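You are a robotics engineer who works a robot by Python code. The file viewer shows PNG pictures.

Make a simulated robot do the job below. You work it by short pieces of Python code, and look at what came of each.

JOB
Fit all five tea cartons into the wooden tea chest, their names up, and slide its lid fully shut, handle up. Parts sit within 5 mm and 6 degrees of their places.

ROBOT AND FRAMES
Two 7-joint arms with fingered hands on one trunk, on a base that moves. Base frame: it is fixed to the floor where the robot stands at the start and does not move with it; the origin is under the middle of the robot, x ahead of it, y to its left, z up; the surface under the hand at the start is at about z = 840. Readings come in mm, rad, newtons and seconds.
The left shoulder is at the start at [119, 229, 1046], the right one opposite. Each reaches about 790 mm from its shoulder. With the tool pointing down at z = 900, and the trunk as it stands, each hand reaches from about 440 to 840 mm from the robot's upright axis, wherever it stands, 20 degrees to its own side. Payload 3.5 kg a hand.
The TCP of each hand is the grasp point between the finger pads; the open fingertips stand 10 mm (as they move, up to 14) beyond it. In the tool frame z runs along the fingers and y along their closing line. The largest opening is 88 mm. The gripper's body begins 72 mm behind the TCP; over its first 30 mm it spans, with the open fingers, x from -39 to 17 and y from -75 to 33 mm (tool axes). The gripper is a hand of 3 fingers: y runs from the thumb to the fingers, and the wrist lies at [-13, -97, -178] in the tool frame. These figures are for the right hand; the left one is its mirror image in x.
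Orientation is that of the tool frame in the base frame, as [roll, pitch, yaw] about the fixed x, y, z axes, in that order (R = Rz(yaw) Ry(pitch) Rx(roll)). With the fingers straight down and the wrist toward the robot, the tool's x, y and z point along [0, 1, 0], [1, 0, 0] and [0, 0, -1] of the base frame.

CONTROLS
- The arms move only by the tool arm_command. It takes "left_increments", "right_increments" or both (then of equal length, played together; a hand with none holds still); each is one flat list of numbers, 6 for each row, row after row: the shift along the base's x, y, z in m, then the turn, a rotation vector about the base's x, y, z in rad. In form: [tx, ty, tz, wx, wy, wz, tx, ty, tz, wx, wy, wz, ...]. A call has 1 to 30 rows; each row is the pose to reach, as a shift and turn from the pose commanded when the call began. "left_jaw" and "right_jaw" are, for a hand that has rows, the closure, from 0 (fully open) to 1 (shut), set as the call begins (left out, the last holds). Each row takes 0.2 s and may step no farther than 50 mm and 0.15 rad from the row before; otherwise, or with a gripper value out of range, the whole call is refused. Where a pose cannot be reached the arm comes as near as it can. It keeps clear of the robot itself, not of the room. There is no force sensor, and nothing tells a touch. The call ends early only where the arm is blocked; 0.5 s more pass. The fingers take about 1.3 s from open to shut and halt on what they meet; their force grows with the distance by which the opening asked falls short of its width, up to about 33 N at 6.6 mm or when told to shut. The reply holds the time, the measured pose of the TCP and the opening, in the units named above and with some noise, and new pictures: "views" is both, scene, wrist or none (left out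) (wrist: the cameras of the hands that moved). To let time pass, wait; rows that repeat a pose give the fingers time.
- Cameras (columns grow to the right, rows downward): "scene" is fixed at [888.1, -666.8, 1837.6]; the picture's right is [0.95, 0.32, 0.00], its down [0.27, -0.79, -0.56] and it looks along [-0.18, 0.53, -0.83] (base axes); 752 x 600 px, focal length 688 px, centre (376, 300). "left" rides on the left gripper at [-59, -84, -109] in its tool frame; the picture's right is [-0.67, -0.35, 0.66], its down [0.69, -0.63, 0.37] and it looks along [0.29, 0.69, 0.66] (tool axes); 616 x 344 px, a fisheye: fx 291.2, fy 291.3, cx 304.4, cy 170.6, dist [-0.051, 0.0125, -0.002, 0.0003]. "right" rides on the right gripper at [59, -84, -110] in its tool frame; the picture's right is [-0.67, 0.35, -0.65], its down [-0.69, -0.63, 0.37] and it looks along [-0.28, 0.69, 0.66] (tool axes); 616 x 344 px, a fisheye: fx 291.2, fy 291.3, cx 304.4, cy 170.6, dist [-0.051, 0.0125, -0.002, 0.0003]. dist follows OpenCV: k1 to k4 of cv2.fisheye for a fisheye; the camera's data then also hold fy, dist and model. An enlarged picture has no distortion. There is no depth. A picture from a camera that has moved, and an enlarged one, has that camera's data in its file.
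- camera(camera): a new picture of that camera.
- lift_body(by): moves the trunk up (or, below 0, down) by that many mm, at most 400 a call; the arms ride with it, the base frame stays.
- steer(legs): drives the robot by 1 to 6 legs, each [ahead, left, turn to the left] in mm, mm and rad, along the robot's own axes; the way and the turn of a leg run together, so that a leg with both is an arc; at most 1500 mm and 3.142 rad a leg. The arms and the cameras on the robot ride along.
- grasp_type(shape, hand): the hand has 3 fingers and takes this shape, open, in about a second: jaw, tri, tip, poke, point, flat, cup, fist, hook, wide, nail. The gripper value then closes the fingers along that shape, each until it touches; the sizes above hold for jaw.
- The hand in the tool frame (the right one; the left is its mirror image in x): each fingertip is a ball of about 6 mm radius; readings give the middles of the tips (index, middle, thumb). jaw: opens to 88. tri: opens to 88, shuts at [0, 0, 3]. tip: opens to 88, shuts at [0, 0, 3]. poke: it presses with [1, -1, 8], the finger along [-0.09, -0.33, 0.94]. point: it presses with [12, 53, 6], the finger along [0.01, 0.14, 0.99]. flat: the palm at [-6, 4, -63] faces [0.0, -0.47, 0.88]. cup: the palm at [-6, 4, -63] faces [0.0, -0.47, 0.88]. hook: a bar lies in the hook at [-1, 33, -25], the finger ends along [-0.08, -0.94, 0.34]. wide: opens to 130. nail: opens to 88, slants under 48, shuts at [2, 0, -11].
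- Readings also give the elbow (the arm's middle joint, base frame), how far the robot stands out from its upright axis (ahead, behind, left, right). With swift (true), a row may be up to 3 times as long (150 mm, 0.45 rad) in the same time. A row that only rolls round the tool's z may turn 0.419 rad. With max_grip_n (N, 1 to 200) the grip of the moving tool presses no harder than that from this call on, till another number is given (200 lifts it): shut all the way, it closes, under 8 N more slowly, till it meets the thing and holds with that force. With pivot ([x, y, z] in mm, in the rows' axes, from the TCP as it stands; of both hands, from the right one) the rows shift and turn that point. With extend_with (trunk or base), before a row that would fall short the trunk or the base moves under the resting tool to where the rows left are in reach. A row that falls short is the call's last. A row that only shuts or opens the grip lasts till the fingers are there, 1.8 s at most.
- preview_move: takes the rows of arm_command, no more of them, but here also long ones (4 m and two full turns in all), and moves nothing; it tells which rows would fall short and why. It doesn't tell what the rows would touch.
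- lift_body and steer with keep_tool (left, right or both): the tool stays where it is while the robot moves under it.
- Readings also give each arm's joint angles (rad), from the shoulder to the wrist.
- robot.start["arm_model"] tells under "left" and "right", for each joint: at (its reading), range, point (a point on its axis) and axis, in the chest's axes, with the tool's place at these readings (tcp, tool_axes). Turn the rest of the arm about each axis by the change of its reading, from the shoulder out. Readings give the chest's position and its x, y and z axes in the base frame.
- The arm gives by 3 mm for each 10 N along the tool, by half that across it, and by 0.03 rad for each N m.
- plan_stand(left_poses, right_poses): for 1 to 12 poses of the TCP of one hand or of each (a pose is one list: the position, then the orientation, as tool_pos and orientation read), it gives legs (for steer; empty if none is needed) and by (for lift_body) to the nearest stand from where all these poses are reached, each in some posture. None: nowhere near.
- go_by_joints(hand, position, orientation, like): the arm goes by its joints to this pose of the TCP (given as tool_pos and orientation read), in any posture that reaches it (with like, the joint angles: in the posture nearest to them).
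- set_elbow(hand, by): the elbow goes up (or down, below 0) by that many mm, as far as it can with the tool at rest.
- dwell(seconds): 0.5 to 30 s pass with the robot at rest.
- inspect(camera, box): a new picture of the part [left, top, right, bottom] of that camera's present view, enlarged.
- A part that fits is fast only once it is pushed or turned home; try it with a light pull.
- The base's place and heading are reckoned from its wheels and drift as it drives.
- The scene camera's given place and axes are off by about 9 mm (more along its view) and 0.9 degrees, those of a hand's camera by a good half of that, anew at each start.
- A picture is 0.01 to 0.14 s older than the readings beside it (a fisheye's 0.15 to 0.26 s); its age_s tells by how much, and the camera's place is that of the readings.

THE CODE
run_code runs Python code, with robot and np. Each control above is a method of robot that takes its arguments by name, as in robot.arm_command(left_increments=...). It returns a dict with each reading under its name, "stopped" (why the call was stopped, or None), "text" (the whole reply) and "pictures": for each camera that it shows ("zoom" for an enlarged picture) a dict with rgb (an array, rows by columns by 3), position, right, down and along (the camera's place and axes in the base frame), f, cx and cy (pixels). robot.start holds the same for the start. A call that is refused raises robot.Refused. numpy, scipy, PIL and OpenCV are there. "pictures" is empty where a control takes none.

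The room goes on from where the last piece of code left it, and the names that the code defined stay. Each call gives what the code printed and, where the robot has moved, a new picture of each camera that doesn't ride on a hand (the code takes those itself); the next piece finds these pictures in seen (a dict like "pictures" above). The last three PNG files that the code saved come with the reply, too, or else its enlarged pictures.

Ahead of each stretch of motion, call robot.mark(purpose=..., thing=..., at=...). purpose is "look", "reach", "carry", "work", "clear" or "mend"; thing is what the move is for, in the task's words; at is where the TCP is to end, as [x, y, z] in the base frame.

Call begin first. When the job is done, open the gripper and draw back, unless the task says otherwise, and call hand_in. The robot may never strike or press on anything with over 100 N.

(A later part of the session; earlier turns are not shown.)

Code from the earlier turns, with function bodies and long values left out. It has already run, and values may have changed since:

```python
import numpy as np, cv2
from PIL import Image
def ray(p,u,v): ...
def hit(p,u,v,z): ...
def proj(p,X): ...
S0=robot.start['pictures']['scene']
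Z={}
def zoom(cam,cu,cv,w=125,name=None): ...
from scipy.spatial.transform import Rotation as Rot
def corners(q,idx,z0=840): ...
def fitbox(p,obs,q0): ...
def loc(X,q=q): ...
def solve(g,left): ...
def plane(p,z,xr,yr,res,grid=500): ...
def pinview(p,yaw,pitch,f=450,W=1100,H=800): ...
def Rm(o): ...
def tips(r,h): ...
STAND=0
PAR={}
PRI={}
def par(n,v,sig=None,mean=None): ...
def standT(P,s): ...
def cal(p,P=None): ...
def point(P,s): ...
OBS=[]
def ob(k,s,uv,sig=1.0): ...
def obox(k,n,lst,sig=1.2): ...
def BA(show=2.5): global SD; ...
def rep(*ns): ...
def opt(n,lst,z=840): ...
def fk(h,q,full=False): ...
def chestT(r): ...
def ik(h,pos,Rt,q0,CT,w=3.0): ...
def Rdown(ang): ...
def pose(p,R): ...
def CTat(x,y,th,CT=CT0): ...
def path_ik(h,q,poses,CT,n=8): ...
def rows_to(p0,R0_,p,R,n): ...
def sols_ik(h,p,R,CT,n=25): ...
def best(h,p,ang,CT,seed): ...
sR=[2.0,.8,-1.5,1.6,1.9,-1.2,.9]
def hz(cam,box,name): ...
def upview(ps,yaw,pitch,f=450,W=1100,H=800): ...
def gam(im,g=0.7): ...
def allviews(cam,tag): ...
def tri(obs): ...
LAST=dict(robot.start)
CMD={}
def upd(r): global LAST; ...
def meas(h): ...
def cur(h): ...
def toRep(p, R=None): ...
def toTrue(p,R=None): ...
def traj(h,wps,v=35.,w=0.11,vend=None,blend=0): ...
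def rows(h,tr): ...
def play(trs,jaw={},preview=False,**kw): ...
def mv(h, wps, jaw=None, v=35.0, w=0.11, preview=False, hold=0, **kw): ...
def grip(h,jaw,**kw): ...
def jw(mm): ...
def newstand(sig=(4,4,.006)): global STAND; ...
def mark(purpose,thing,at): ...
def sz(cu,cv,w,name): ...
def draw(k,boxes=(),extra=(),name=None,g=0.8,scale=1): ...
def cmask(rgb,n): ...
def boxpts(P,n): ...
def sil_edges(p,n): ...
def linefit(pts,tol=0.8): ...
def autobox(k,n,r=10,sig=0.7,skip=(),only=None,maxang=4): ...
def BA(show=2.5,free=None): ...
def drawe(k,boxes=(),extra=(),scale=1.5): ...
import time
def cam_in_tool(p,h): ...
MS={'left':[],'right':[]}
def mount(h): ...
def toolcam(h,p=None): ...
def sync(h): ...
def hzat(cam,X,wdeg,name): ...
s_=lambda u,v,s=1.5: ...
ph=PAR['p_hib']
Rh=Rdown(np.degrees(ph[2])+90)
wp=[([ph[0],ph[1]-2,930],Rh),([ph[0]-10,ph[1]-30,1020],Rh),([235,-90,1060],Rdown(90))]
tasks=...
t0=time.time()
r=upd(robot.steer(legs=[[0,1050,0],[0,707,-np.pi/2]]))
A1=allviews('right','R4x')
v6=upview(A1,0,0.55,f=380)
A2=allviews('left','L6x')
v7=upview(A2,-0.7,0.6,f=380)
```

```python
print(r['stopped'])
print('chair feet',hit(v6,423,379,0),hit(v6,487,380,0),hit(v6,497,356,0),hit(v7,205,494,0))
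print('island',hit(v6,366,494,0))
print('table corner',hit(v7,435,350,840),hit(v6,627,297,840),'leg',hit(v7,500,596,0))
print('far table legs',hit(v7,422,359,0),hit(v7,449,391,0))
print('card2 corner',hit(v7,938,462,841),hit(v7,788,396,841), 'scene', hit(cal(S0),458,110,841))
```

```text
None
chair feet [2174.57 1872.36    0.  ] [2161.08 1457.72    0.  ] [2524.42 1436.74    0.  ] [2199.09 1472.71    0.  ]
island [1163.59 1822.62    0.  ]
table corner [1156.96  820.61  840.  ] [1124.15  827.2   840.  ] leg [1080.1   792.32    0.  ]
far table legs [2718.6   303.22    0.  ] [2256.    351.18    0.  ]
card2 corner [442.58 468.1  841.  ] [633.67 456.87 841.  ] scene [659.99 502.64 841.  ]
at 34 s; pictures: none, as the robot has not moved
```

```python
def leg_to(cur_,tgt):
    x,y,th=cur_; dth=(tgt[2]-th+np.pi)%(2*np.pi)-np.pi
    d=np.array([[np.cos(th),np.sin(th)],[-np.sin(th),np.cos(th)]])@(np.array(tgt[:2])-[x,y])
    if abs(dth)>1e-4:
        A=np.array([[np.sin(dth),-(1-np.cos(dth))],[1-np.cos(dth),np.sin(dth)]])/dth; d=np.linalg.solve(A,d)
    return [float(d[0]),float(d[1]),float(dth)]
pts=[(234,1531,-1.598),(1170,1380,-1.598),(1570,970,np.radians(177)),(1540,380,np.radians(177))]
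legs=[leg_to(a,b) for a,b in zip(pts,pts[1:])]; print(legs)
r=upd(robot.steer(legs=legs)); print(r['text'])
PAR['s2'][:2]=[26,48]; newstand((40,40,.03))
```

```text
[[125.48463276290323, 939.7609307373654, 0.0], [-17.51424357451545, 638.1902188498934, -1.5959525311496225], [-0.9193281406996328, 590.7615041924869, 0.0]]
clock: 45.8
left_tool_pos: [977.5, -1.8, 1072.7]
left_orientation: [3.14, 0.007, -1.645]
left_grip_width: 19.3
left_shape: jaw
left_fingertips: [[-4.5, 14.0, 2.9], [9.1, 15.1, 2.7], [0.2, -18.6, 1.8]]
left_joint angles: [2.087, 1.95, -1.199, 2.014, 2.248, -1.702, 1.117]
left_elbow: [1288.7, -168.6, 1136.6]
right_tool_pos: [999.0, 459.8, 1060.7]
right_orientation: [-3.135, -0.003, -0.07]
right_grip_width: 20.8
right_shape: jaw
right_fingertips: [[5.0, 15.3, 3.2], [-9.4, 16.9, 2.5], [-0.2, -18.9, 3.1]]
right_joint angles: [2.094, 1.222, -1.197, 1.724, 2.754, -1.529, -0.075]
right_elbow: [1173.5, 770.7, 1153.2]
trunk travel left (down, up): [-115.0, 339.0]
robot x, y, heading: [1476.9, 331.7, 3.068]
stands out: [554.0, 265.0, 593.0, 473.0]
chest position: [1413.5, 335.2, 1027.1]
chest axes: [[-0.9509, 0.0696, -0.3015], [-0.0719, -0.9974, -0.0034], [-0.3009, 0.0185, 0.9535]]
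cut short: leg 2
at 46 s; pictures: scene
```

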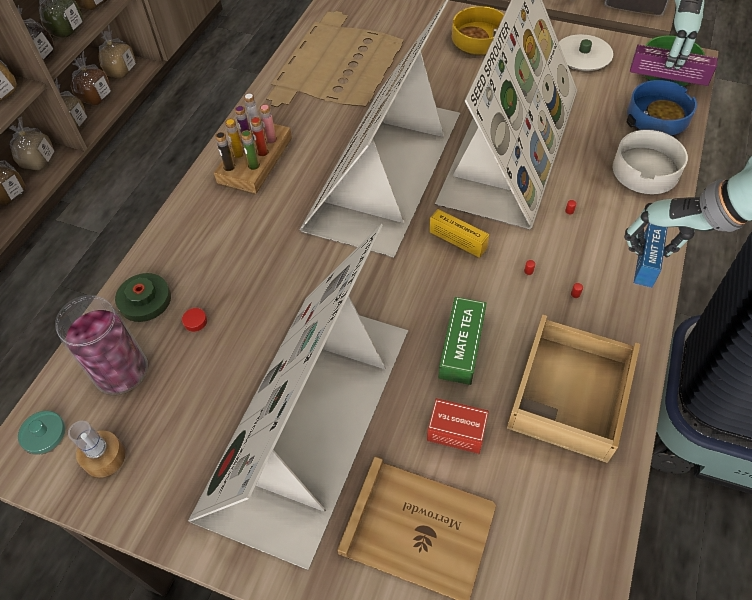

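```python
def chestpt(u,v,w,P=None,n='p_chest'):
    P=P or PAR; x,y,a=P[n]; c,s=np.cos(a),np.sin(a); return np.array([x+c*u-s*v,y+s*u+c*v,P['zt'][0]+w])
hzat('left',[930,-110,860],75,'L7'); draw('L7',['chest','mate','roo'],scale=1.5)
hzat('right',[940,60,860],50,'R5'); draw('R5',['chest','mate','roo','cham'],extra=[PAR['peg1'],PAR['peg2'],PAR['peg3']],scale=1.5)
sz(655,240,125,'S5'); draw('S5',extra=[toTrue(t)[0] for t in tips(LAST,'left')])
```

```text
left centre 306 295
right centre 334 98
at 46 s; pictures: L7.png, R5.png, S5.png
```

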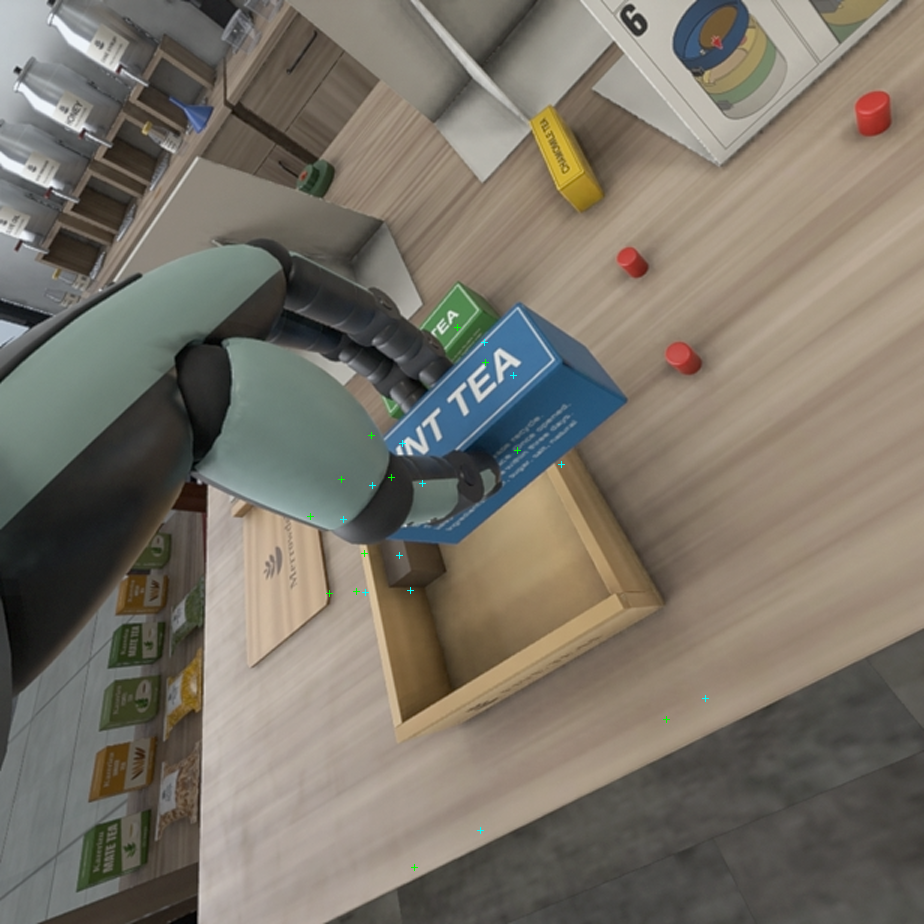

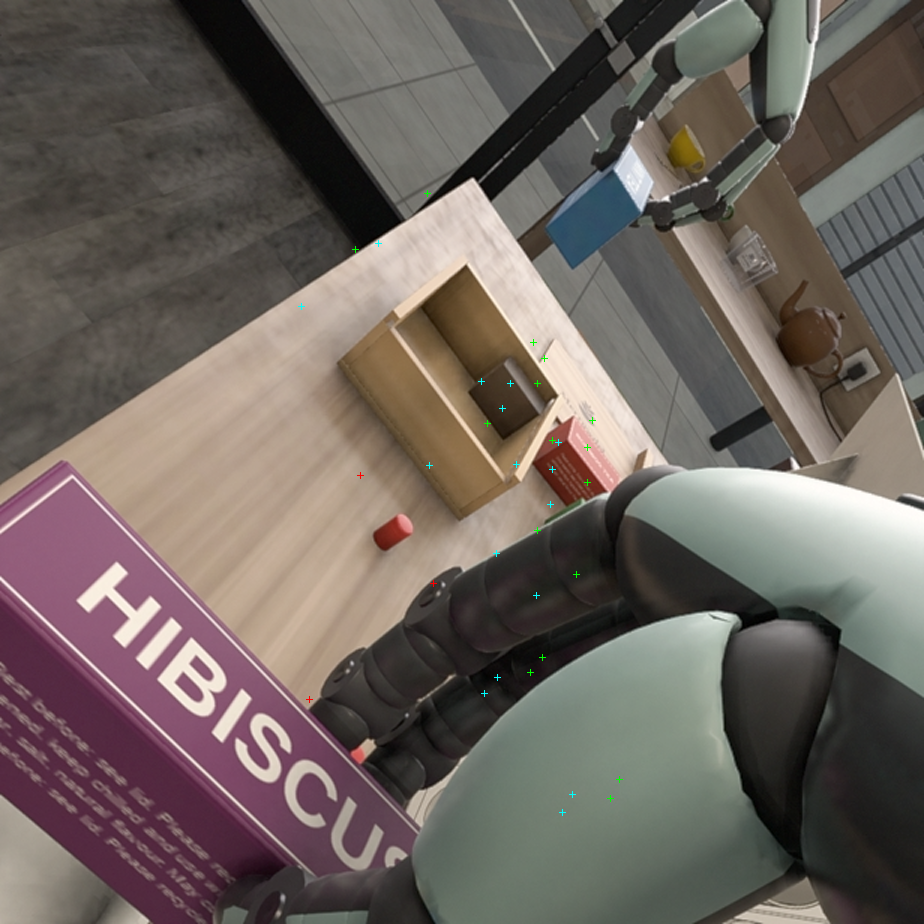

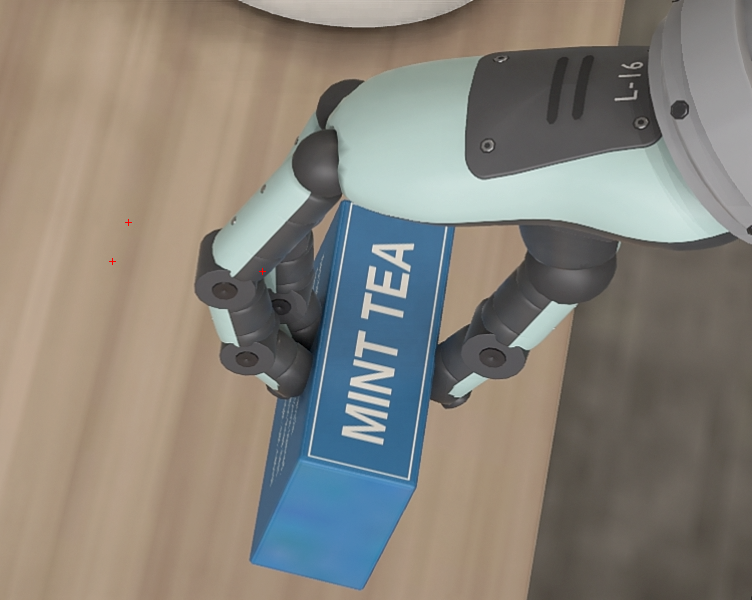

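```python
for n,uv in dict(peg1=(683,358),peg2=(632,262),peg3=(873,113),k3bot=(722,166),k2base=(484,182),k1base=(423,303)).items(): opt(n,[('L7',s_(*uv),1.2)])
opt('peg1',[('R5',s_(392.5,532))])
obox('R5','chest',[((1,1,0),s_(338,363)),((-1,1,0),s_(460,520)),((1,-1,1),s_(466,256))],1.2)
obox('L7','chest',[((1,-1,1),s_(398,741)),((1,1,0),s_(664,604))],1.2)
PRI['s3']=(PAR['s3'].copy(),np.array([100,100,.1]))
BA(free=['s3']); autobox('L7','cham',r=5); BA(); rep('c_scene','c_left','c_right','zt','Hc','s3','p_chest','d_chest')
print('robot true',toTrue(np.r_[LAST['robot x, y, heading'][:2],0])[0],np.degrees(LAST['robot x, y, heading'][2]+PAR['s3'][2]))
hzat('right',chestpt(0,40,35),20,'R5b'); draw('R5b',['chest'],scale=1.6)
hzat('left',chestpt(50,60,35),26,'L7b'); draw('L7b',['chest'],scale=1.6)
hzat('left',chestpt(10,-50,35),32,'L7c'); draw('L7c',['chest'],scale=1.6)
```

```text
rms 0.91 n 12
rms 0.56 n 209
c_scene [  5.18  -1.42 -12.     0.61  -1.24   1.21] +- [2.5  1.74 2.72 0.08 0.11 0.13]
c_left [ 6.15 -3.8  -2.26 -0.32  0.16  0.35] +- [0.72 0.87 0.76 0.13 0.1  0.12]
c_right [ 0.61  4.4   8.12 -0.43  0.34 -1.25] +- [0.85 0.75 0.8  0.13 0.12 0.12]
zt [839.21] +- [0.72]
Hc [41.18] +- [0.21]
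s3 [54.1  64.11  3.21] +- [2.53 3.35 0.2 ]
p_chest [1004.39 -106.56   -3.29] +- [1.57 1.64 0.17]
d_chest [156.54 184.74  60.74] +- [0.49 0.62 0.48]
robot true [1531.    395.81    0.  ] 178.99818380482884
right centre 344 69
left centre 367 312
left centre 293 322
at 46 s; pictures: R5b.png, L7b.png, L7c.png
```

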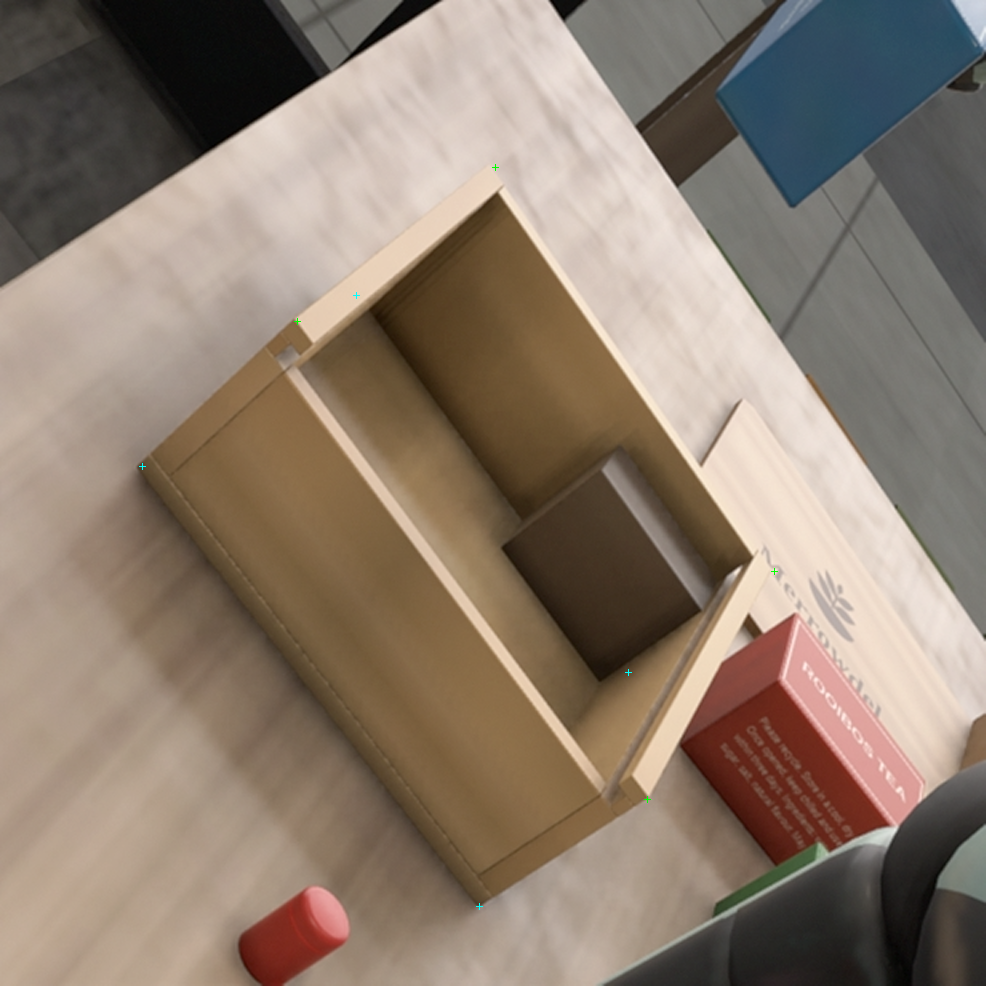

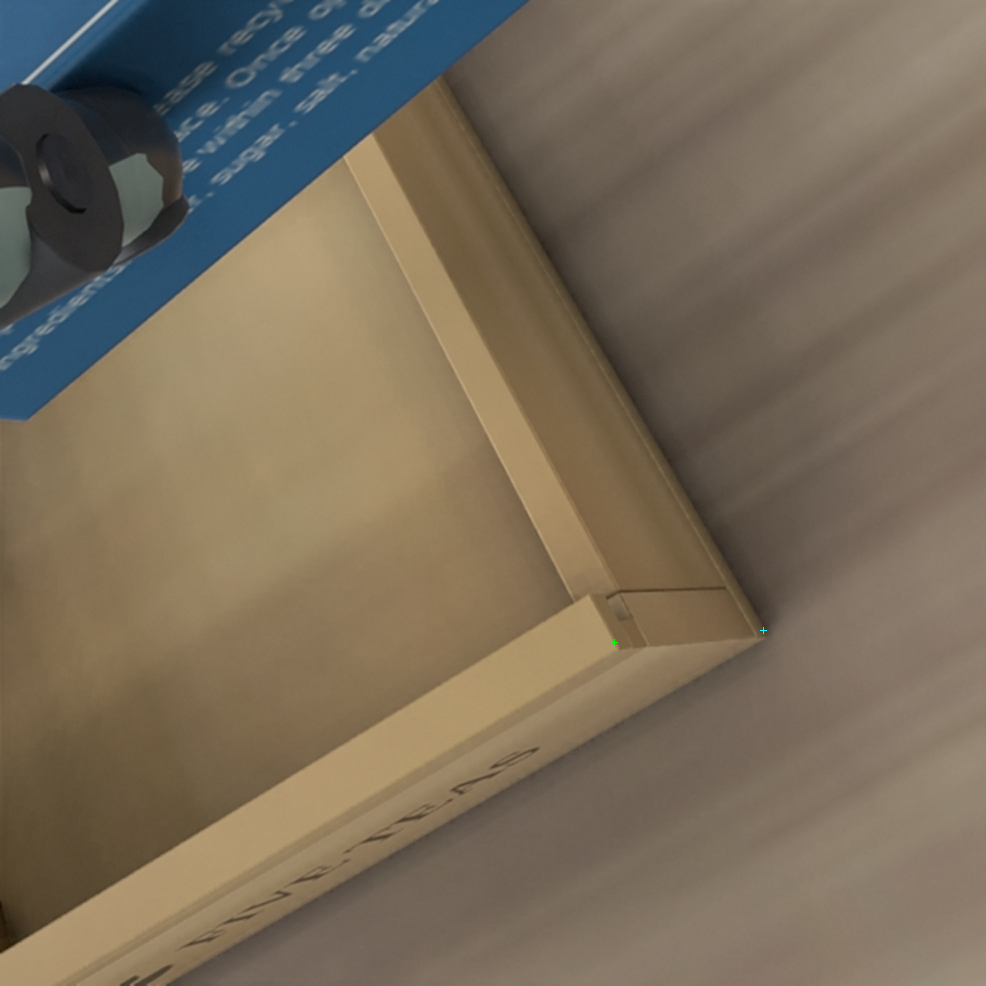

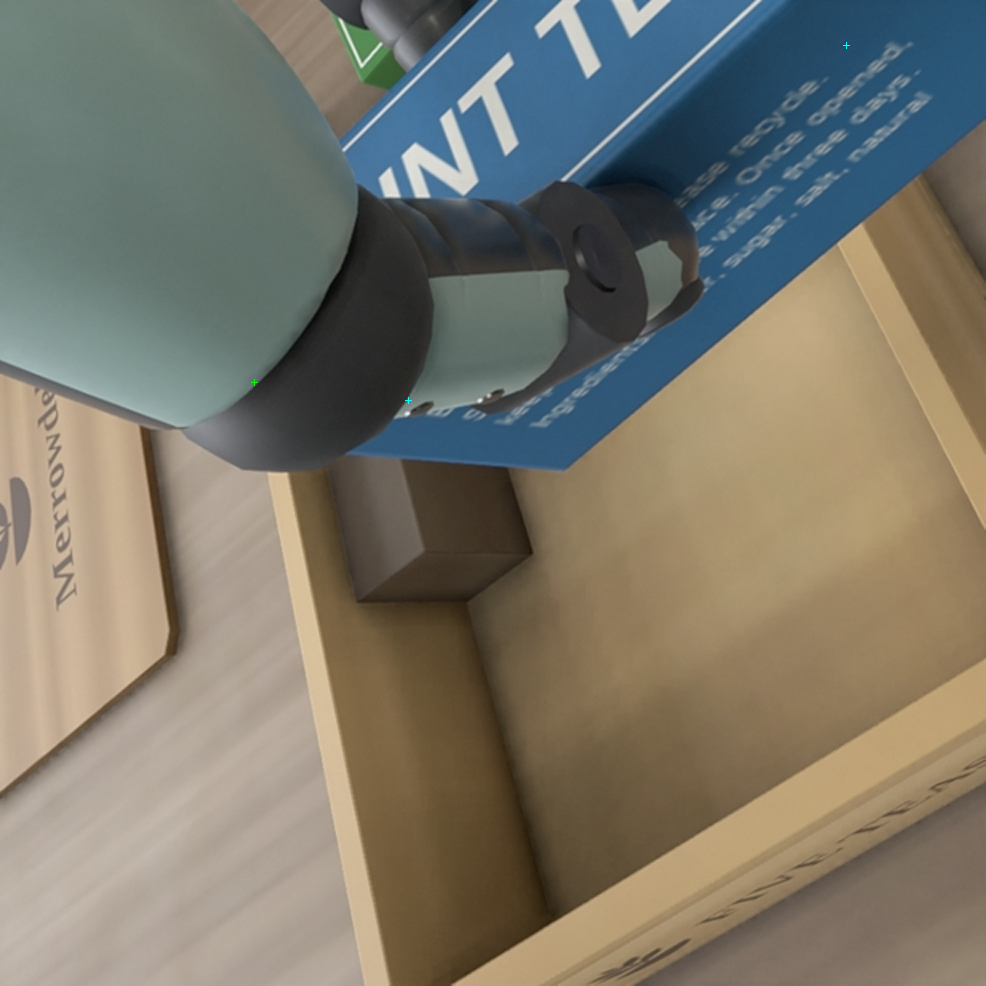

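```python
hzat('right',chestpt(72,92,54),8,'R5c'); draw('R5c',[],scale=1.2,g=0.7)
hzat('right',chestpt(-72,92,54),8,'R5d'); draw('R5d',[],scale=1.2,g=0.7)
sz(565,425,125,'S6'); im=Z['S6']['rgb']; 
def crops(k,cs,r=40,s=5,name='crops'):
    im=gam(Z[k]['rgb'],0.8); im=np.pad(im,((r,r),(r,r),(0,0))); out=[]
    for u,v in cs:
        u,v=int(round(u)),int(round(v)); c=cv2.resize(im[v:v+2*r,u:u+2*r],None,fx=s,fy=s,interpolation=cv2.INTER_CUBIC)
        for t in range(-(-(u-r)//10)*10,u+r,10):
            x=int((t-(u-r)+.5)*s); cv2.line(c,(x,0),(x,8),(255,255,0),1); cv2.putText(c,str(t),(x-12,20),0,0.35,(255,255,0),1)
        for t in range(-(-(v-r)//10)*10,v+r,10):
            y=int((t-(v-r)+.5)*s); cv2.line(c,(0,y),(8,y),(255,255,0),1); cv2.putText(c,str(t),(9,y+4),0,0.35,(255,255,0),1)
        print('crop origin',u-r,v-r,'scale',s); out.append(c)
    Image.fromarray(np.hstack(out)).save(name+'.png')
crops('S6',proj(cal(Z['S6']),[chestpt(-72,-92,54),chestpt(72,-92,54)]),r=40,s=6)
print(Z['R5c']['f'],Z['R5d']['f'])
```

```text
right centre 324 47
right centre 364 96
crop origin 43 201 scale 6
crop origin 624 397 scale 6
2298.0 2298.0
at 46 s; pictures: R5c.png, R5d.png, crops.png
```

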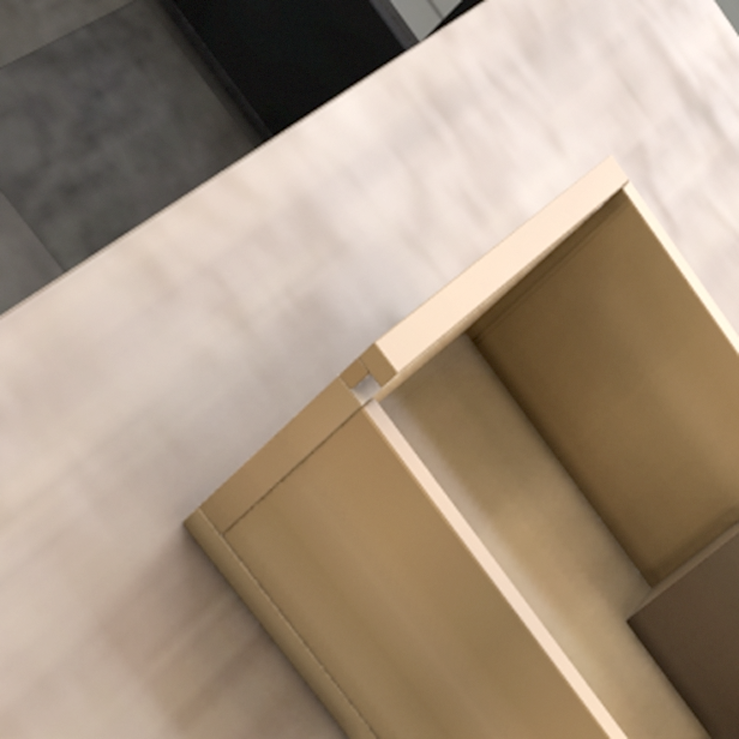

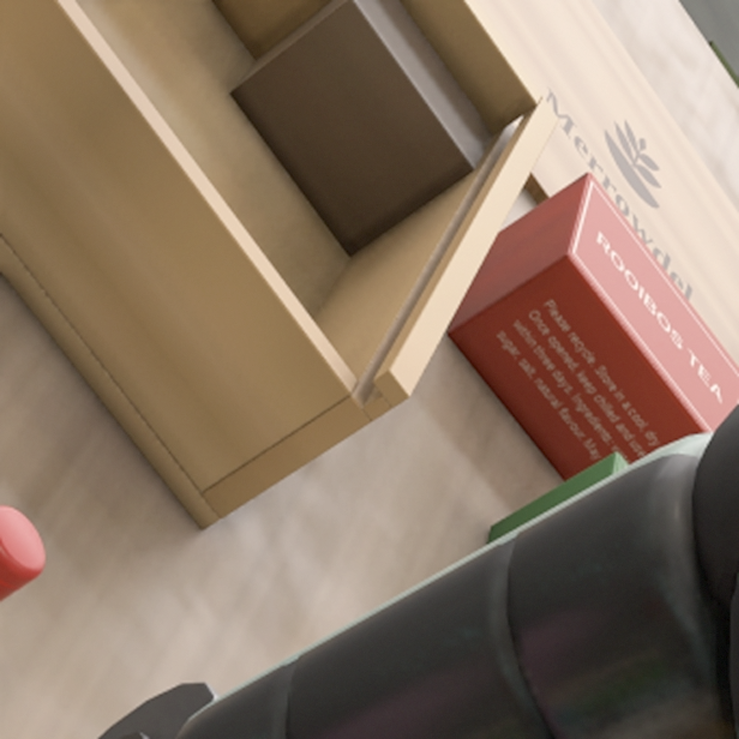

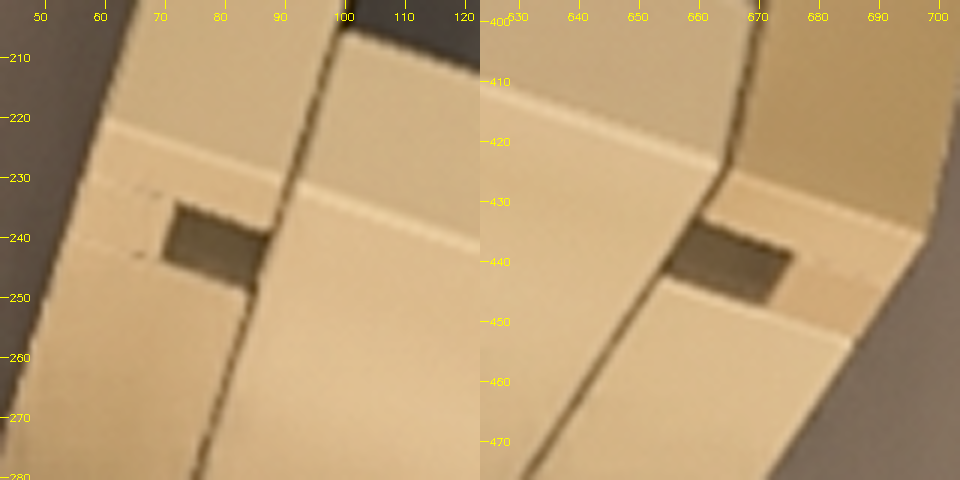

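```python
# g = [ui,vi,hf,hl,hgb,hg,ug,ub,vb,hb]
par('g',[70.5,84.5,5,50,50,55,75,-15,-56,45])
def cp(u,v,w,n='p_chest'):
    def f(P):
        W,L,H=P['d_chest']; ui,vi,hf,hl,hgb,hg,ug,ub,vb,hb=P['g']; W=W/2; L=L/2
        return chestpt(*eval(f.code,None,dict(W=W,L=L,H=H,ui=ui,vi=vi,hf=hf,hl=hl,hgb=hgb,hg=hg,ug=ug,ub=ub,vb=vb,hb=hb)),P=P,n=n)
    f.code=compile('(%s,%s,%s)'%(u,v,w),'','eval'); return ('fn',f,'%s,%s,%s'%(u,v,w))
def oc(k,d,scale=1,sig=1.0,n='p_chest'):
    for s,uv in d.items(): ob(k,cp(*s.split(','),n=n),s_(*uv,scale),sig)
oc('chest',{'-ui,L,H':(266,16),'ui,L,H':(615,122),'-ui,-vi,H':(153,385),'ui,-vi,H':(527,510),'ub,vb,hb':(308,386)})
oc('chestfar',{'-W,L,H':(82,90),'-ui,L,H':(110,98),'ui,L,H':(639,258),'W,L,H':(669,267),'ui,vi,hl':(621,300),'ui,L,hl':(627,279),'ui,vi,hf':(577,383)})
oc('S6',{'-W,-L,H':(59.4,221.1),'-ug,-L,hg':(72.1,234.3),'-ug,-L,hgb':(69.4,243.9),'-ui,-L,H':(90.3,230.9),'W,-L,H':(698.1,436.3),'ug,-L,hg':(676.3,438.9),'ug,-L,hgb':(671.6,447.6),'ui,-L,H':(665.1,424.9)},sig=0.6)
oc('R5b',{'ui,-vi,H':(503,190),'ui,L,hl':(286,371),'ub,vb,hb':(601,466),'ub,-vi,hb':(620,447)},1.6)
oc('R5c',{'W,L,H':(374,343),'ui,L,H':(398,375),'ug,L,hg':(368,372),'ug,L,hgb':(354,390),'ui,L,hg':(381,387),'ui,L,hgb':(364,405),'W,L,0':(183,523),'W,-L,H':(612,155),'ui,L,hf':(223,533),'ui,-vi,hf':(470,335),'ub,vb,hf':(627,621)},1.2,1.3)
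oc('R5d',{'-W,L,H':(410,399),'-ui,L,H':(388,370),'-ui,L,hl':(351,394),'-W,L,0':(204,530),'-ui,L,hf':(200,493),'ub,vb,hf':(231,94),'-ui,vb,hf':(350,256)},1.2,1.3)
oc('L7c',{'ub,vb,hb':(426,551),'ub,-vi,hb':(357,601),'ub,vb,hf':(533,552),'ub,-vi,hf':(468,601)},1.6)
oc('L7b',{'ui,L,H':(590,592),'W,L,H':(619,649),'W,L,0':(765,636),'ui,L,hl':(621,590),'ui,L,hf':(724,588)},1.6)
for o in OBS[:]:
    if o[0] in('R5','L7') and o[1][0]=='box': OBS[:]=[x for x in OBS if x is not o]
BA(); rep('c_scene','c_left','c_right','zt','Hc','s3','p_chest','d_chest','g','d_hib','d_mate','d_roo','d_cham','d_mint')
```

```text
rms 0.64 n 255
  big L1 [('k2bot',)] [-2.52 -0.01]
  big R5b ['ub,vb,hb'] [0.31 3.02]
  big R5c ['ui,-vi,hf'] [-2.02 -3.73]
c_scene [  5.94  -2.09 -12.72   0.58  -1.26   1.16] +- [2.22 1.53 2.34 0.07 0.09 0.11]
c_left [ 5.92 -3.81 -2.28 -0.33  0.16  0.29] +- [0.69 0.81 0.73 0.11 0.08 0.11]
c_right [ 0.14  4.87  8.26 -0.35  0.39 -1.22] +- [0.76 0.7  0.77 0.12 0.11 0.1 ]
zt [839.2] +- [0.69]
Hc [41.22] +- [0.2]
s3 [54.4  62.66  3.09] +- [1.99 2.61 0.13]
p_chest [1004.9  -106.26   -3.28] +- [1.36 1.48 0.14]
d_chest [157.15 184.64  61.14] +- [0.35 0.44 0.26]
g [ 70.63  85.01   5.52  50.4   50.92  56.24  74.76 -14.72 -57.46  46.7 ] +- [0.16 0.27 0.3  0.32 0.3  0.3  0.17 0.21 0.34 0.41]
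d_hib [138.18  26.01] +- [0.34 0.18]
d_mate [138.72  54.77] +- [0.39 0.2 ]
d_roo [82.86 54.63] +- [0.21 0.25]
d_cham [110.44  26.46] +- [0.29 0.27]
d_mint [82.16 26.39] +- [0.24 0.2 ]
at 46 s; pictures: none, as the robot has not moved
```

```python
def base_true():
    b=LAST['robot x, y, heading']; p=toTrue(np.r_[b[:2],0])[0]; return (p[0],p[1],b[2]+PAR['s%d'%STAND][2])
leg=leg_to(base_true(),(1475,-105,np.radians(177))); print(base_true(),leg)
r=upd(robot.steer(legs=[leg])); newstand((25,25,.03)); print(r['text']); print(base_true())
hzat('right',chestpt(0,0,40),80,'R6'); draw('R6',['chest','mate','roo'],scale=1.5)
hzat('left',[830,-380,845],70,'L8'); draw('L8',['roo'],scale=1.5)
```

```text
(np.float64(1531.3045934412942), np.float64(394.36135929142284), np.float64(3.1218882488547077)) [38.280581929478515, 501.08783051638466, -0.03265547282474435]
clock: 49.2
left_tool_pos: [885.5, -473.2, 1073.7]
left_orientation: [-3.141, 0.004, -1.674]
left_grip_width: 18.4
left_shape: jaw
left_fingertips: [[-4.6, 15.2, 3.7], [10.3, 15.3, 2.6], [0.2, -18.0, 2.0]]
left_joint angles: [2.086, 1.955, -1.201, 2.011, 2.248, -1.696, 1.11]
left_elbow: [1196.1, -652.0, 1133.3]
right_tool_pos: [921.7, -14.5, 1060.2]
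right_orientation: [-3.138, -0.005, -0.099]
right_grip_width: 21.0
right_shape: jaw
right_fingertips: [[5.0, 15.3, 3.2], [-9.3, 15.1, 3.5], [0.7, -19.2, 2.9]]
right_joint angles: [2.098, 1.216, -1.197, 1.723, 2.752, -1.529, -0.072]
right_elbow: [1100.5, 290.7, 1152.2]
trunk travel left (down, up): [-115.0, 339.0]
robot x, y, heading: [1398.8, -150.4, 3.041]
stands out: [555.0, 263.0, 591.0, 474.0]
chest position: [1331.6, -148.3, 1027.2]
chest axes: [[-0.9484, 0.0982, -0.3016], [-0.1025, -0.9947, -0.0014], [-0.3002, 0.0296, 0.9534]]
(np.float64(1479.2849177439705), np.float64(-91.2454501134137), np.float64(3.0948882488547076))
right centre 231 168
left centre 394 154
at 49 s; pictures: scene, R6.png, L8.png
```

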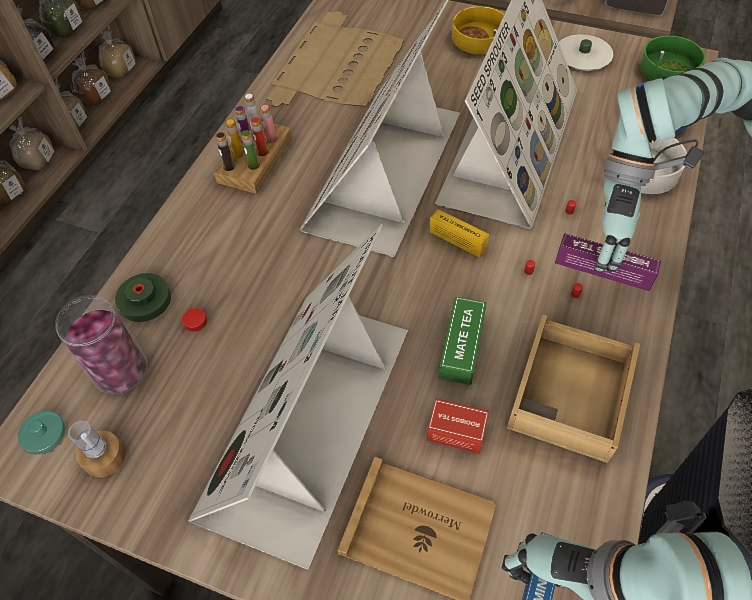

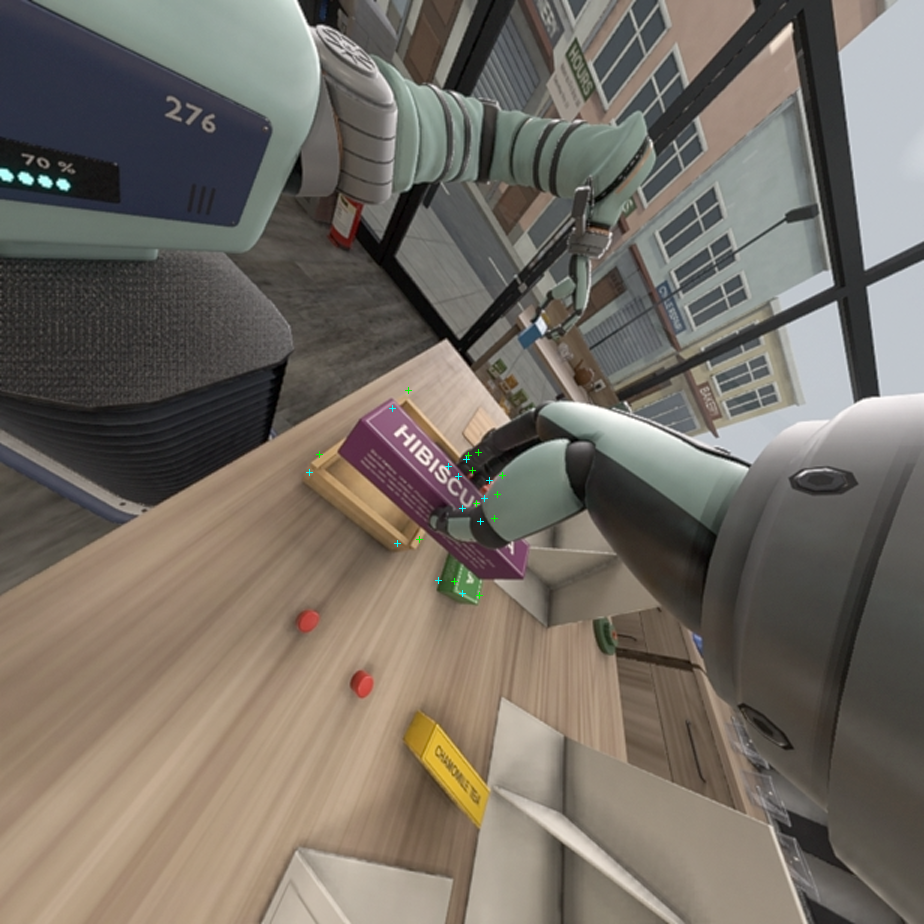

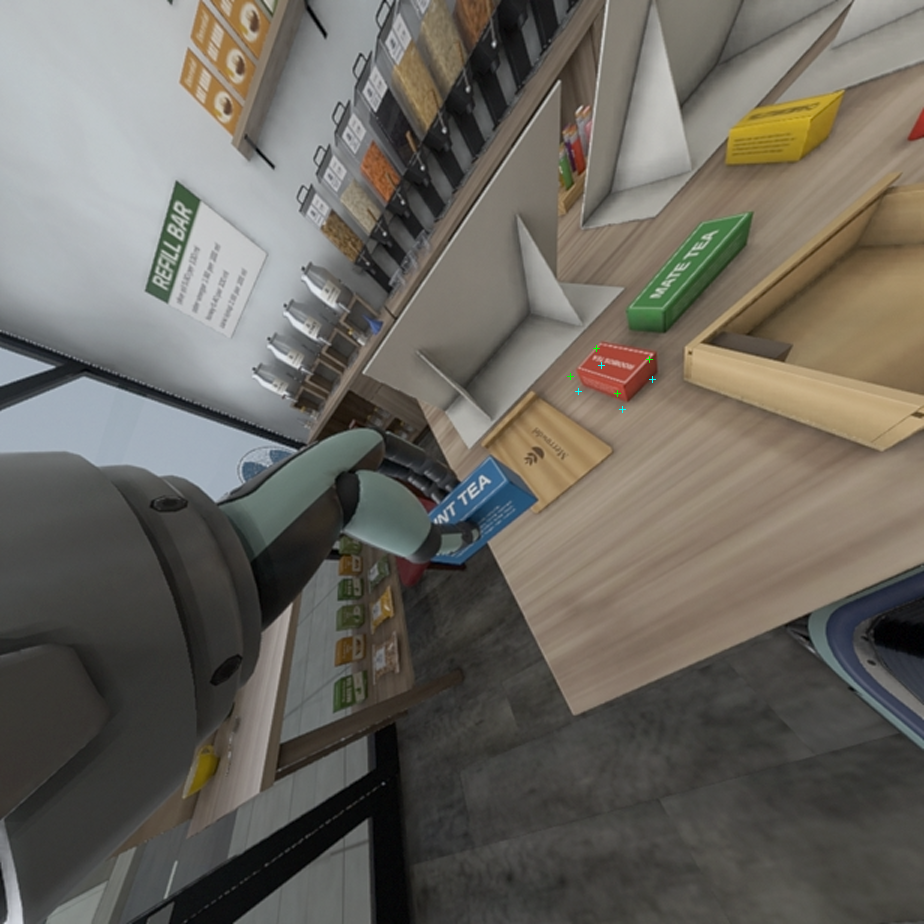

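```python
MOUNT={h:mount(h) for h in ('left','right')}; print(MOUNT['right'][0],len(MS['left']),len(MS['right']),np.std([m[0] for m in MS['right']],0))
def mount(h): return MOUNT[h]
HELD={}; FREE={}
_point0=point
def tool_true(P,k):
    p=Z[k]; pt,Rt=toolcam(p['cam'],p); e=P[p['pose']]; E=Rot.from_rotvec(e[3:]).as_matrix()
    pt=p['position']+e[:3]+E@(pt-p['position']); Rs,t=standT(P,p['stand']); return Rs@pt+t,Rs@E@Rt
def body(P,n):   # origin (middle of the top face) and axes (x length, z up)
    if n in HELD:
        k,hn=HELD[n]; pt,Rt=tool_true(P,k); v=P[hn]
        return pt+Rt@v[:3],Rt@Rot.from_rotvec(v[3:]).as_matrix()@HB[hn]
    if n in FREE:
        v=P['f_'+n]; return v[:3],Rot.from_euler('xyz',v[3:]).as_matrix()
    x,y,a=P['p_'+n]; z=P['zt'][0]+P['Hc'][0]+(P['g'][2] if n.endswith('#in') else 0)
    return np.array([x,y,z]),Rot.from_rotvec([0,0,a]).as_matrix()
HB={}
def point(P,s):
    if s[0]=='box' and '#' in s[1]:
        o,R=body(P,s[1]); L,W=P['d_'+s[1].split('#')[0]]; i,j,k=s[2]
        return o+R@np.array([i*L/2,j*W/2,(k-1)*P['Hc'][0]])
    return _point0(P,s)
def newheld(hn,depth,along='x'):
    HB[hn]=np.diag([1,-1,-1.]) if along=='x' else np.array([[0,1,0],[1,0,0],[0,0,-1.]])
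    par(hn,[0,0,-depth,0,0,0],[4,3,3,.08,.08,.08])
def showheld(hn): print(hn,PAR[hn][:3],np.degrees(PAR[hn][3:]),'+-',SD[hn][:3],np.degrees(SD[hn][3:]))
for n,uv in dict(peg1=(307.5,621),peg2=(362,684),k2base=(501,697),k3bot=(299,848)).items(): opt(n,[('R6',s_(*uv),1.5)])
oc('R6',{'W,L,0':(303,481),'-W,L,0':(392,550)},1.5,1.5)
for n,uv in dict(k1base=(625,288),k1top=(559,81),k2base=(655,216)).items(): opt(n,[('L8',s_(*uv),1.5)])
oc('L8',{'-W,-L,0':(684,381),'W,-L,0':(881,449)},1.5,1.5)
BA(free=['s4'])
hzat('right',toTrue(meas('right')[0])[0]+[0,0,-12],50,'R6h'); HELD['hib#a']=('R6h','h_hib'); newheld('h_hib',6.5)
hzat('right',[850,100,860],45,'R6c'); hzat('left',[850,-130,860],40,'L8b')
sz(607,262,125,'S7')
autobox('R6h','hib#a',r=14); BA(free=['h_hib']); autobox('S7','hib#a',r=14)
for n in ('cham','mate'): autobox('R6c',n,r=7)
for n in ('roo','mate','cham'): autobox('L8b',n,r=7)
BA(); rep('s4','c_left','c_right','c_scene','zt'); showheld('h_hib')
drawe('R6h',['hib#a']); drawe('S7',['hib#a'],scale=1.2); drawe('L8b',['roo','mate','chest'])
```

```text
[  59.07  -83.85 -109.76] 7 6 [0.7  0.96 0.8 ]
rms 0.73 n 11
right centre 282 222
right centre 246 389
left centre 504 30
rms 0.63 n 6
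rms 0.65 n 300
  big R5b ['ub,vb,hb'] [0.55 2.93]
  big R5c ['ui,-vi,hf'] [-1.96 -3.8 ]
  big R6c [('mate', (1, -1, 0)), ('mate', (1, 1, 0))] [-1.67 -2.68]
s4 [82.78 46.31  3.24] +- [1.6  2.17 0.14]
c_left [ 5.65 -4.15 -3.18 -0.36  0.16  0.32] +- [0.67 0.76 0.68 0.1  0.07 0.1 ]
c_right [ 0.35  4.71  8.57 -0.39  0.32 -1.17] +- [0.72 0.67 0.73 0.1  0.1  0.1 ]
c_scene [  7.65  -0.22 -14.66   0.65  -1.33   1.16] +- [2.05 1.39 2.09 0.06 0.09 0.1 ]
zt [838.91] +- [0.67]
h_hib [-0.13 -1.43 -8.11] [ 0.15 -0.7   1.61] +- [0.59 0.63 0.73] [0.39 0.16 0.17]
at 49 s; pictures: R6h.png, S7.png, L8b.png
```

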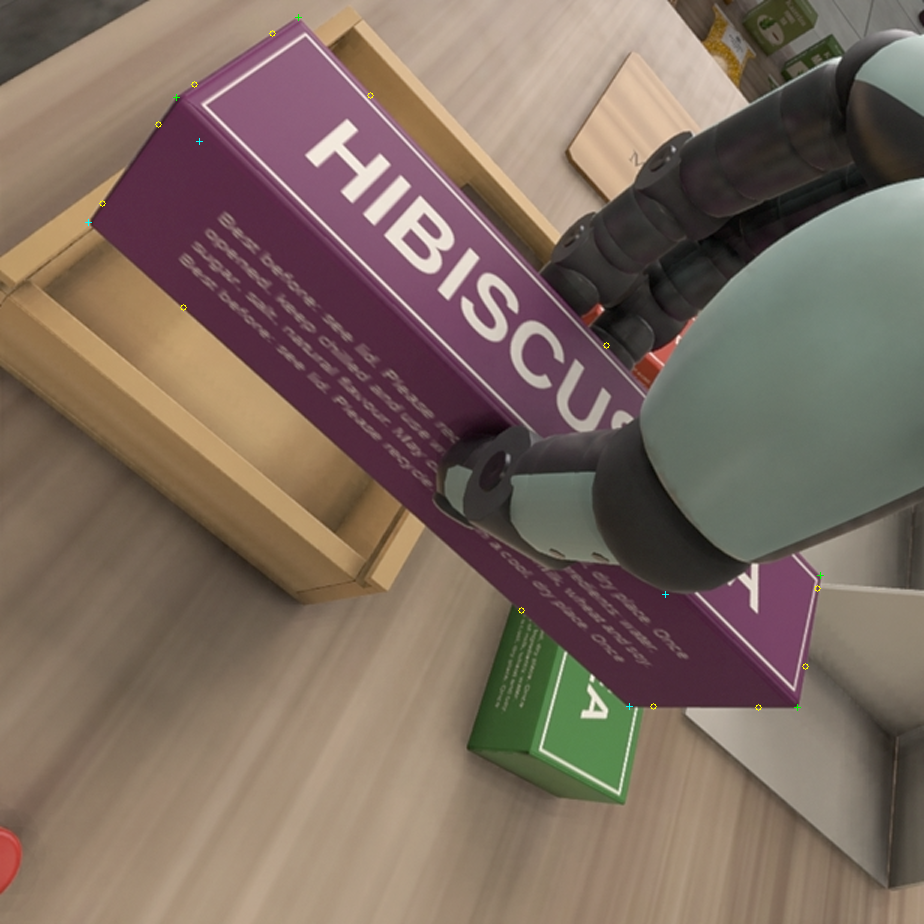

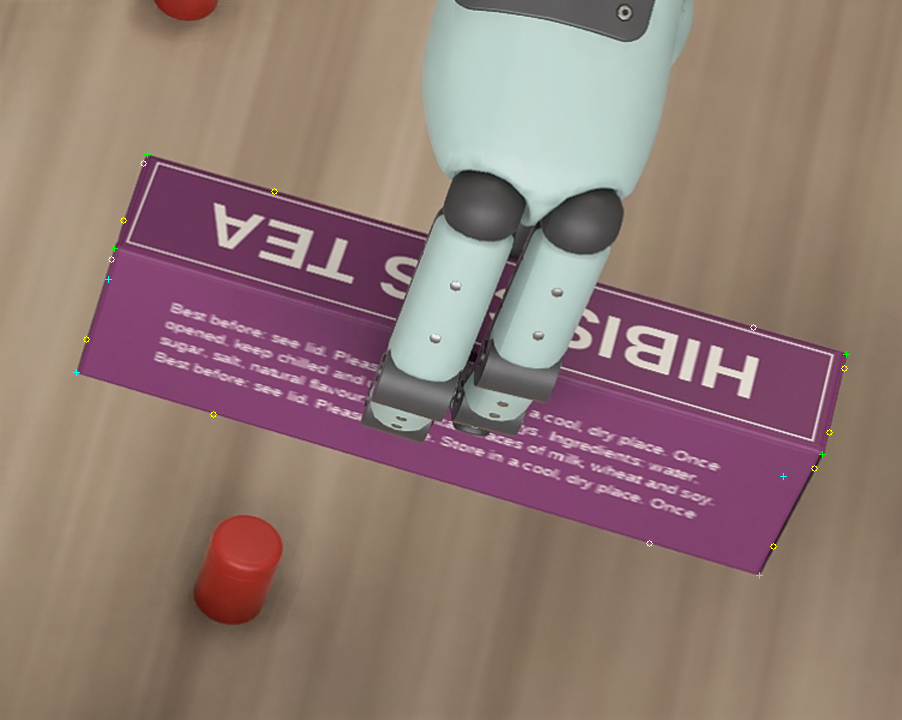

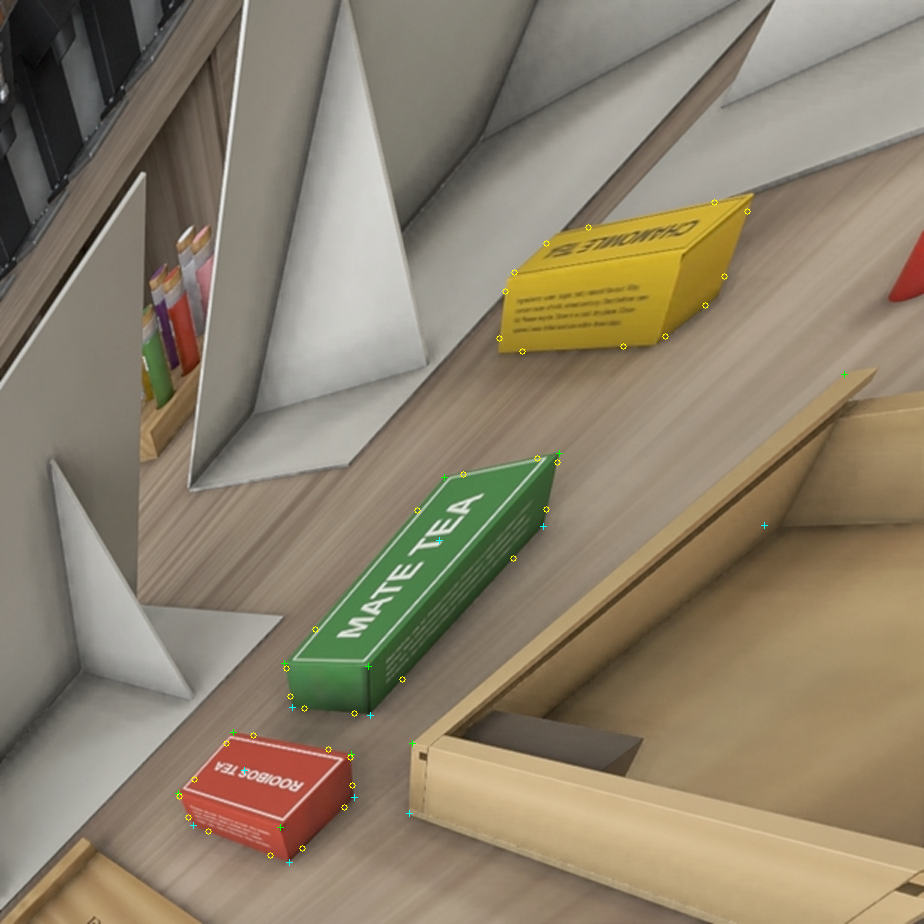

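```python
pt,Rt=tool_true(PAR,'L7'); c=cal(Z['S5'])
def onplane(c,uv,o,n):
    d=ray(c,*uv); return c['position']+d*((o-c['position'])@n)/(d@n)
for nme,uv,x in (('thumb tip',(448,385),0),('thumb dist joint',(493,355),-7),('thumb ball',(565,262),0),('idx tip',(290,378),-5),('idx dj',(246,358),-11),('idx mj',(224,289),-13),('idx knuckle',(318,160),-8)):
    X=onplane(c,uv,pt+Rt[:,0]*x,Rt[:,0]); print(nme,Rt.T@(X-pt))
print(np.linalg.norm(pt-c['position'])/c['f'],'mm/px')
def Rchest(P=None): return Rot.from_rotvec([0,0,(P or PAR)['p_chest'][2]]).as_matrix()
def tool_for(hn,uvw,ang=0,flip=None,h=None):
    v=PAR[hn]; Rh_=Rot.from_rotvec(v[3:]).as_matrix()@HB[hn]
    Rb=Rchest()@Rot.from_rotvec([0,0,np.radians(ang)]).as_matrix(); Rt=Rb@Rh_.T
    return chestpt(*uvw)-Rt@v[:3],Rt
def inchest(n):
    o,R=body(PAR,n); Rc=Rchest(); uvw=Rc.T@(o-chestpt(0,0,0)); e=np.degrees(Rot.from_matrix(Rc.T@R).as_euler('xyz'))
    print(n,'top middle uvw',uvw,'rpy',e); return uvw,e
inchest('hib#a'); p,R=tool_for('h_hib',(0,38,110),0); print(p,R)
```

```text
thumb tip [  0.   -22.94  11.64]
thumb dist joint [ -7.   -30.66   5.54]
thumb ball [  0.   -33.49 -38.19]
idx tip [-5.    9.93 28.09]
idx dj [-11.    20.32  31.55]
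idx mj [-13.    31.31  11.26]
idx knuckle [ -8.    24.16 -44.25]
0.2564361470699002 mm/px
hib#a top middle uvw [-14.11 112.26 228.11] rpy [ 0.62  0.22 -0.91]
[1008.26  -70.05  940.81] [[ 1.   -0.03  0.01]
 [-0.03 -1.   -0.  ]
 [ 0.01  0.   -1.  ]]
at 49 s; pictures: none, as the robot has not moved
```

```python
for nme,uv,x in (('thumb tip',(450,380),0),('thumb dist joint',(493,355),8),('thumb ball',(565,262),0),('mid tip',(292,376),9),('mid dj',(246,358),17),('mid mj',(224,289),19),('mid knuckle',(318,160),12)):
    X=onplane(c,uv,pt+Rt[:,0]*x,Rt[:,0]); print(nme,Rt.T@(X-pt))
draw('S5',extra=[toTrue(t)[0] for t in []]+[pt+Rt@np.array(t) for t in [[-4.5,14,2.9],[9.1,15.1,2.7],[0.2,-18.6,1.8]]])
CMD['right']=toolcam('right')
p,R=tool_for('h_hib',(0,38,110),0)
mv('right',[(p+[0,10,50],R),(p,R)],preview=True)
```

```text
thumb tip [  0.   -22.83   9.75]
thumb dist joint [  8.   -26.99 -11.14]
thumb ball [  0.   -33.49 -38.19]
mid tip [ 9.   12.33 11.16]
mid dj [17.   25.13 -0.43]
mid mj [ 19.    36.3  -24.28]
mid knuckle [ 12.    27.5  -65.06]
6 rows: every row is in reach
right fingertips at the last pose, as now bent (base frame): [[931.0, -105.0, 939.0], [917.0, -104.0, 938.0], [930.0, -71.0, 938.0]]
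at 49 s; pictures: scene, S5.png
```

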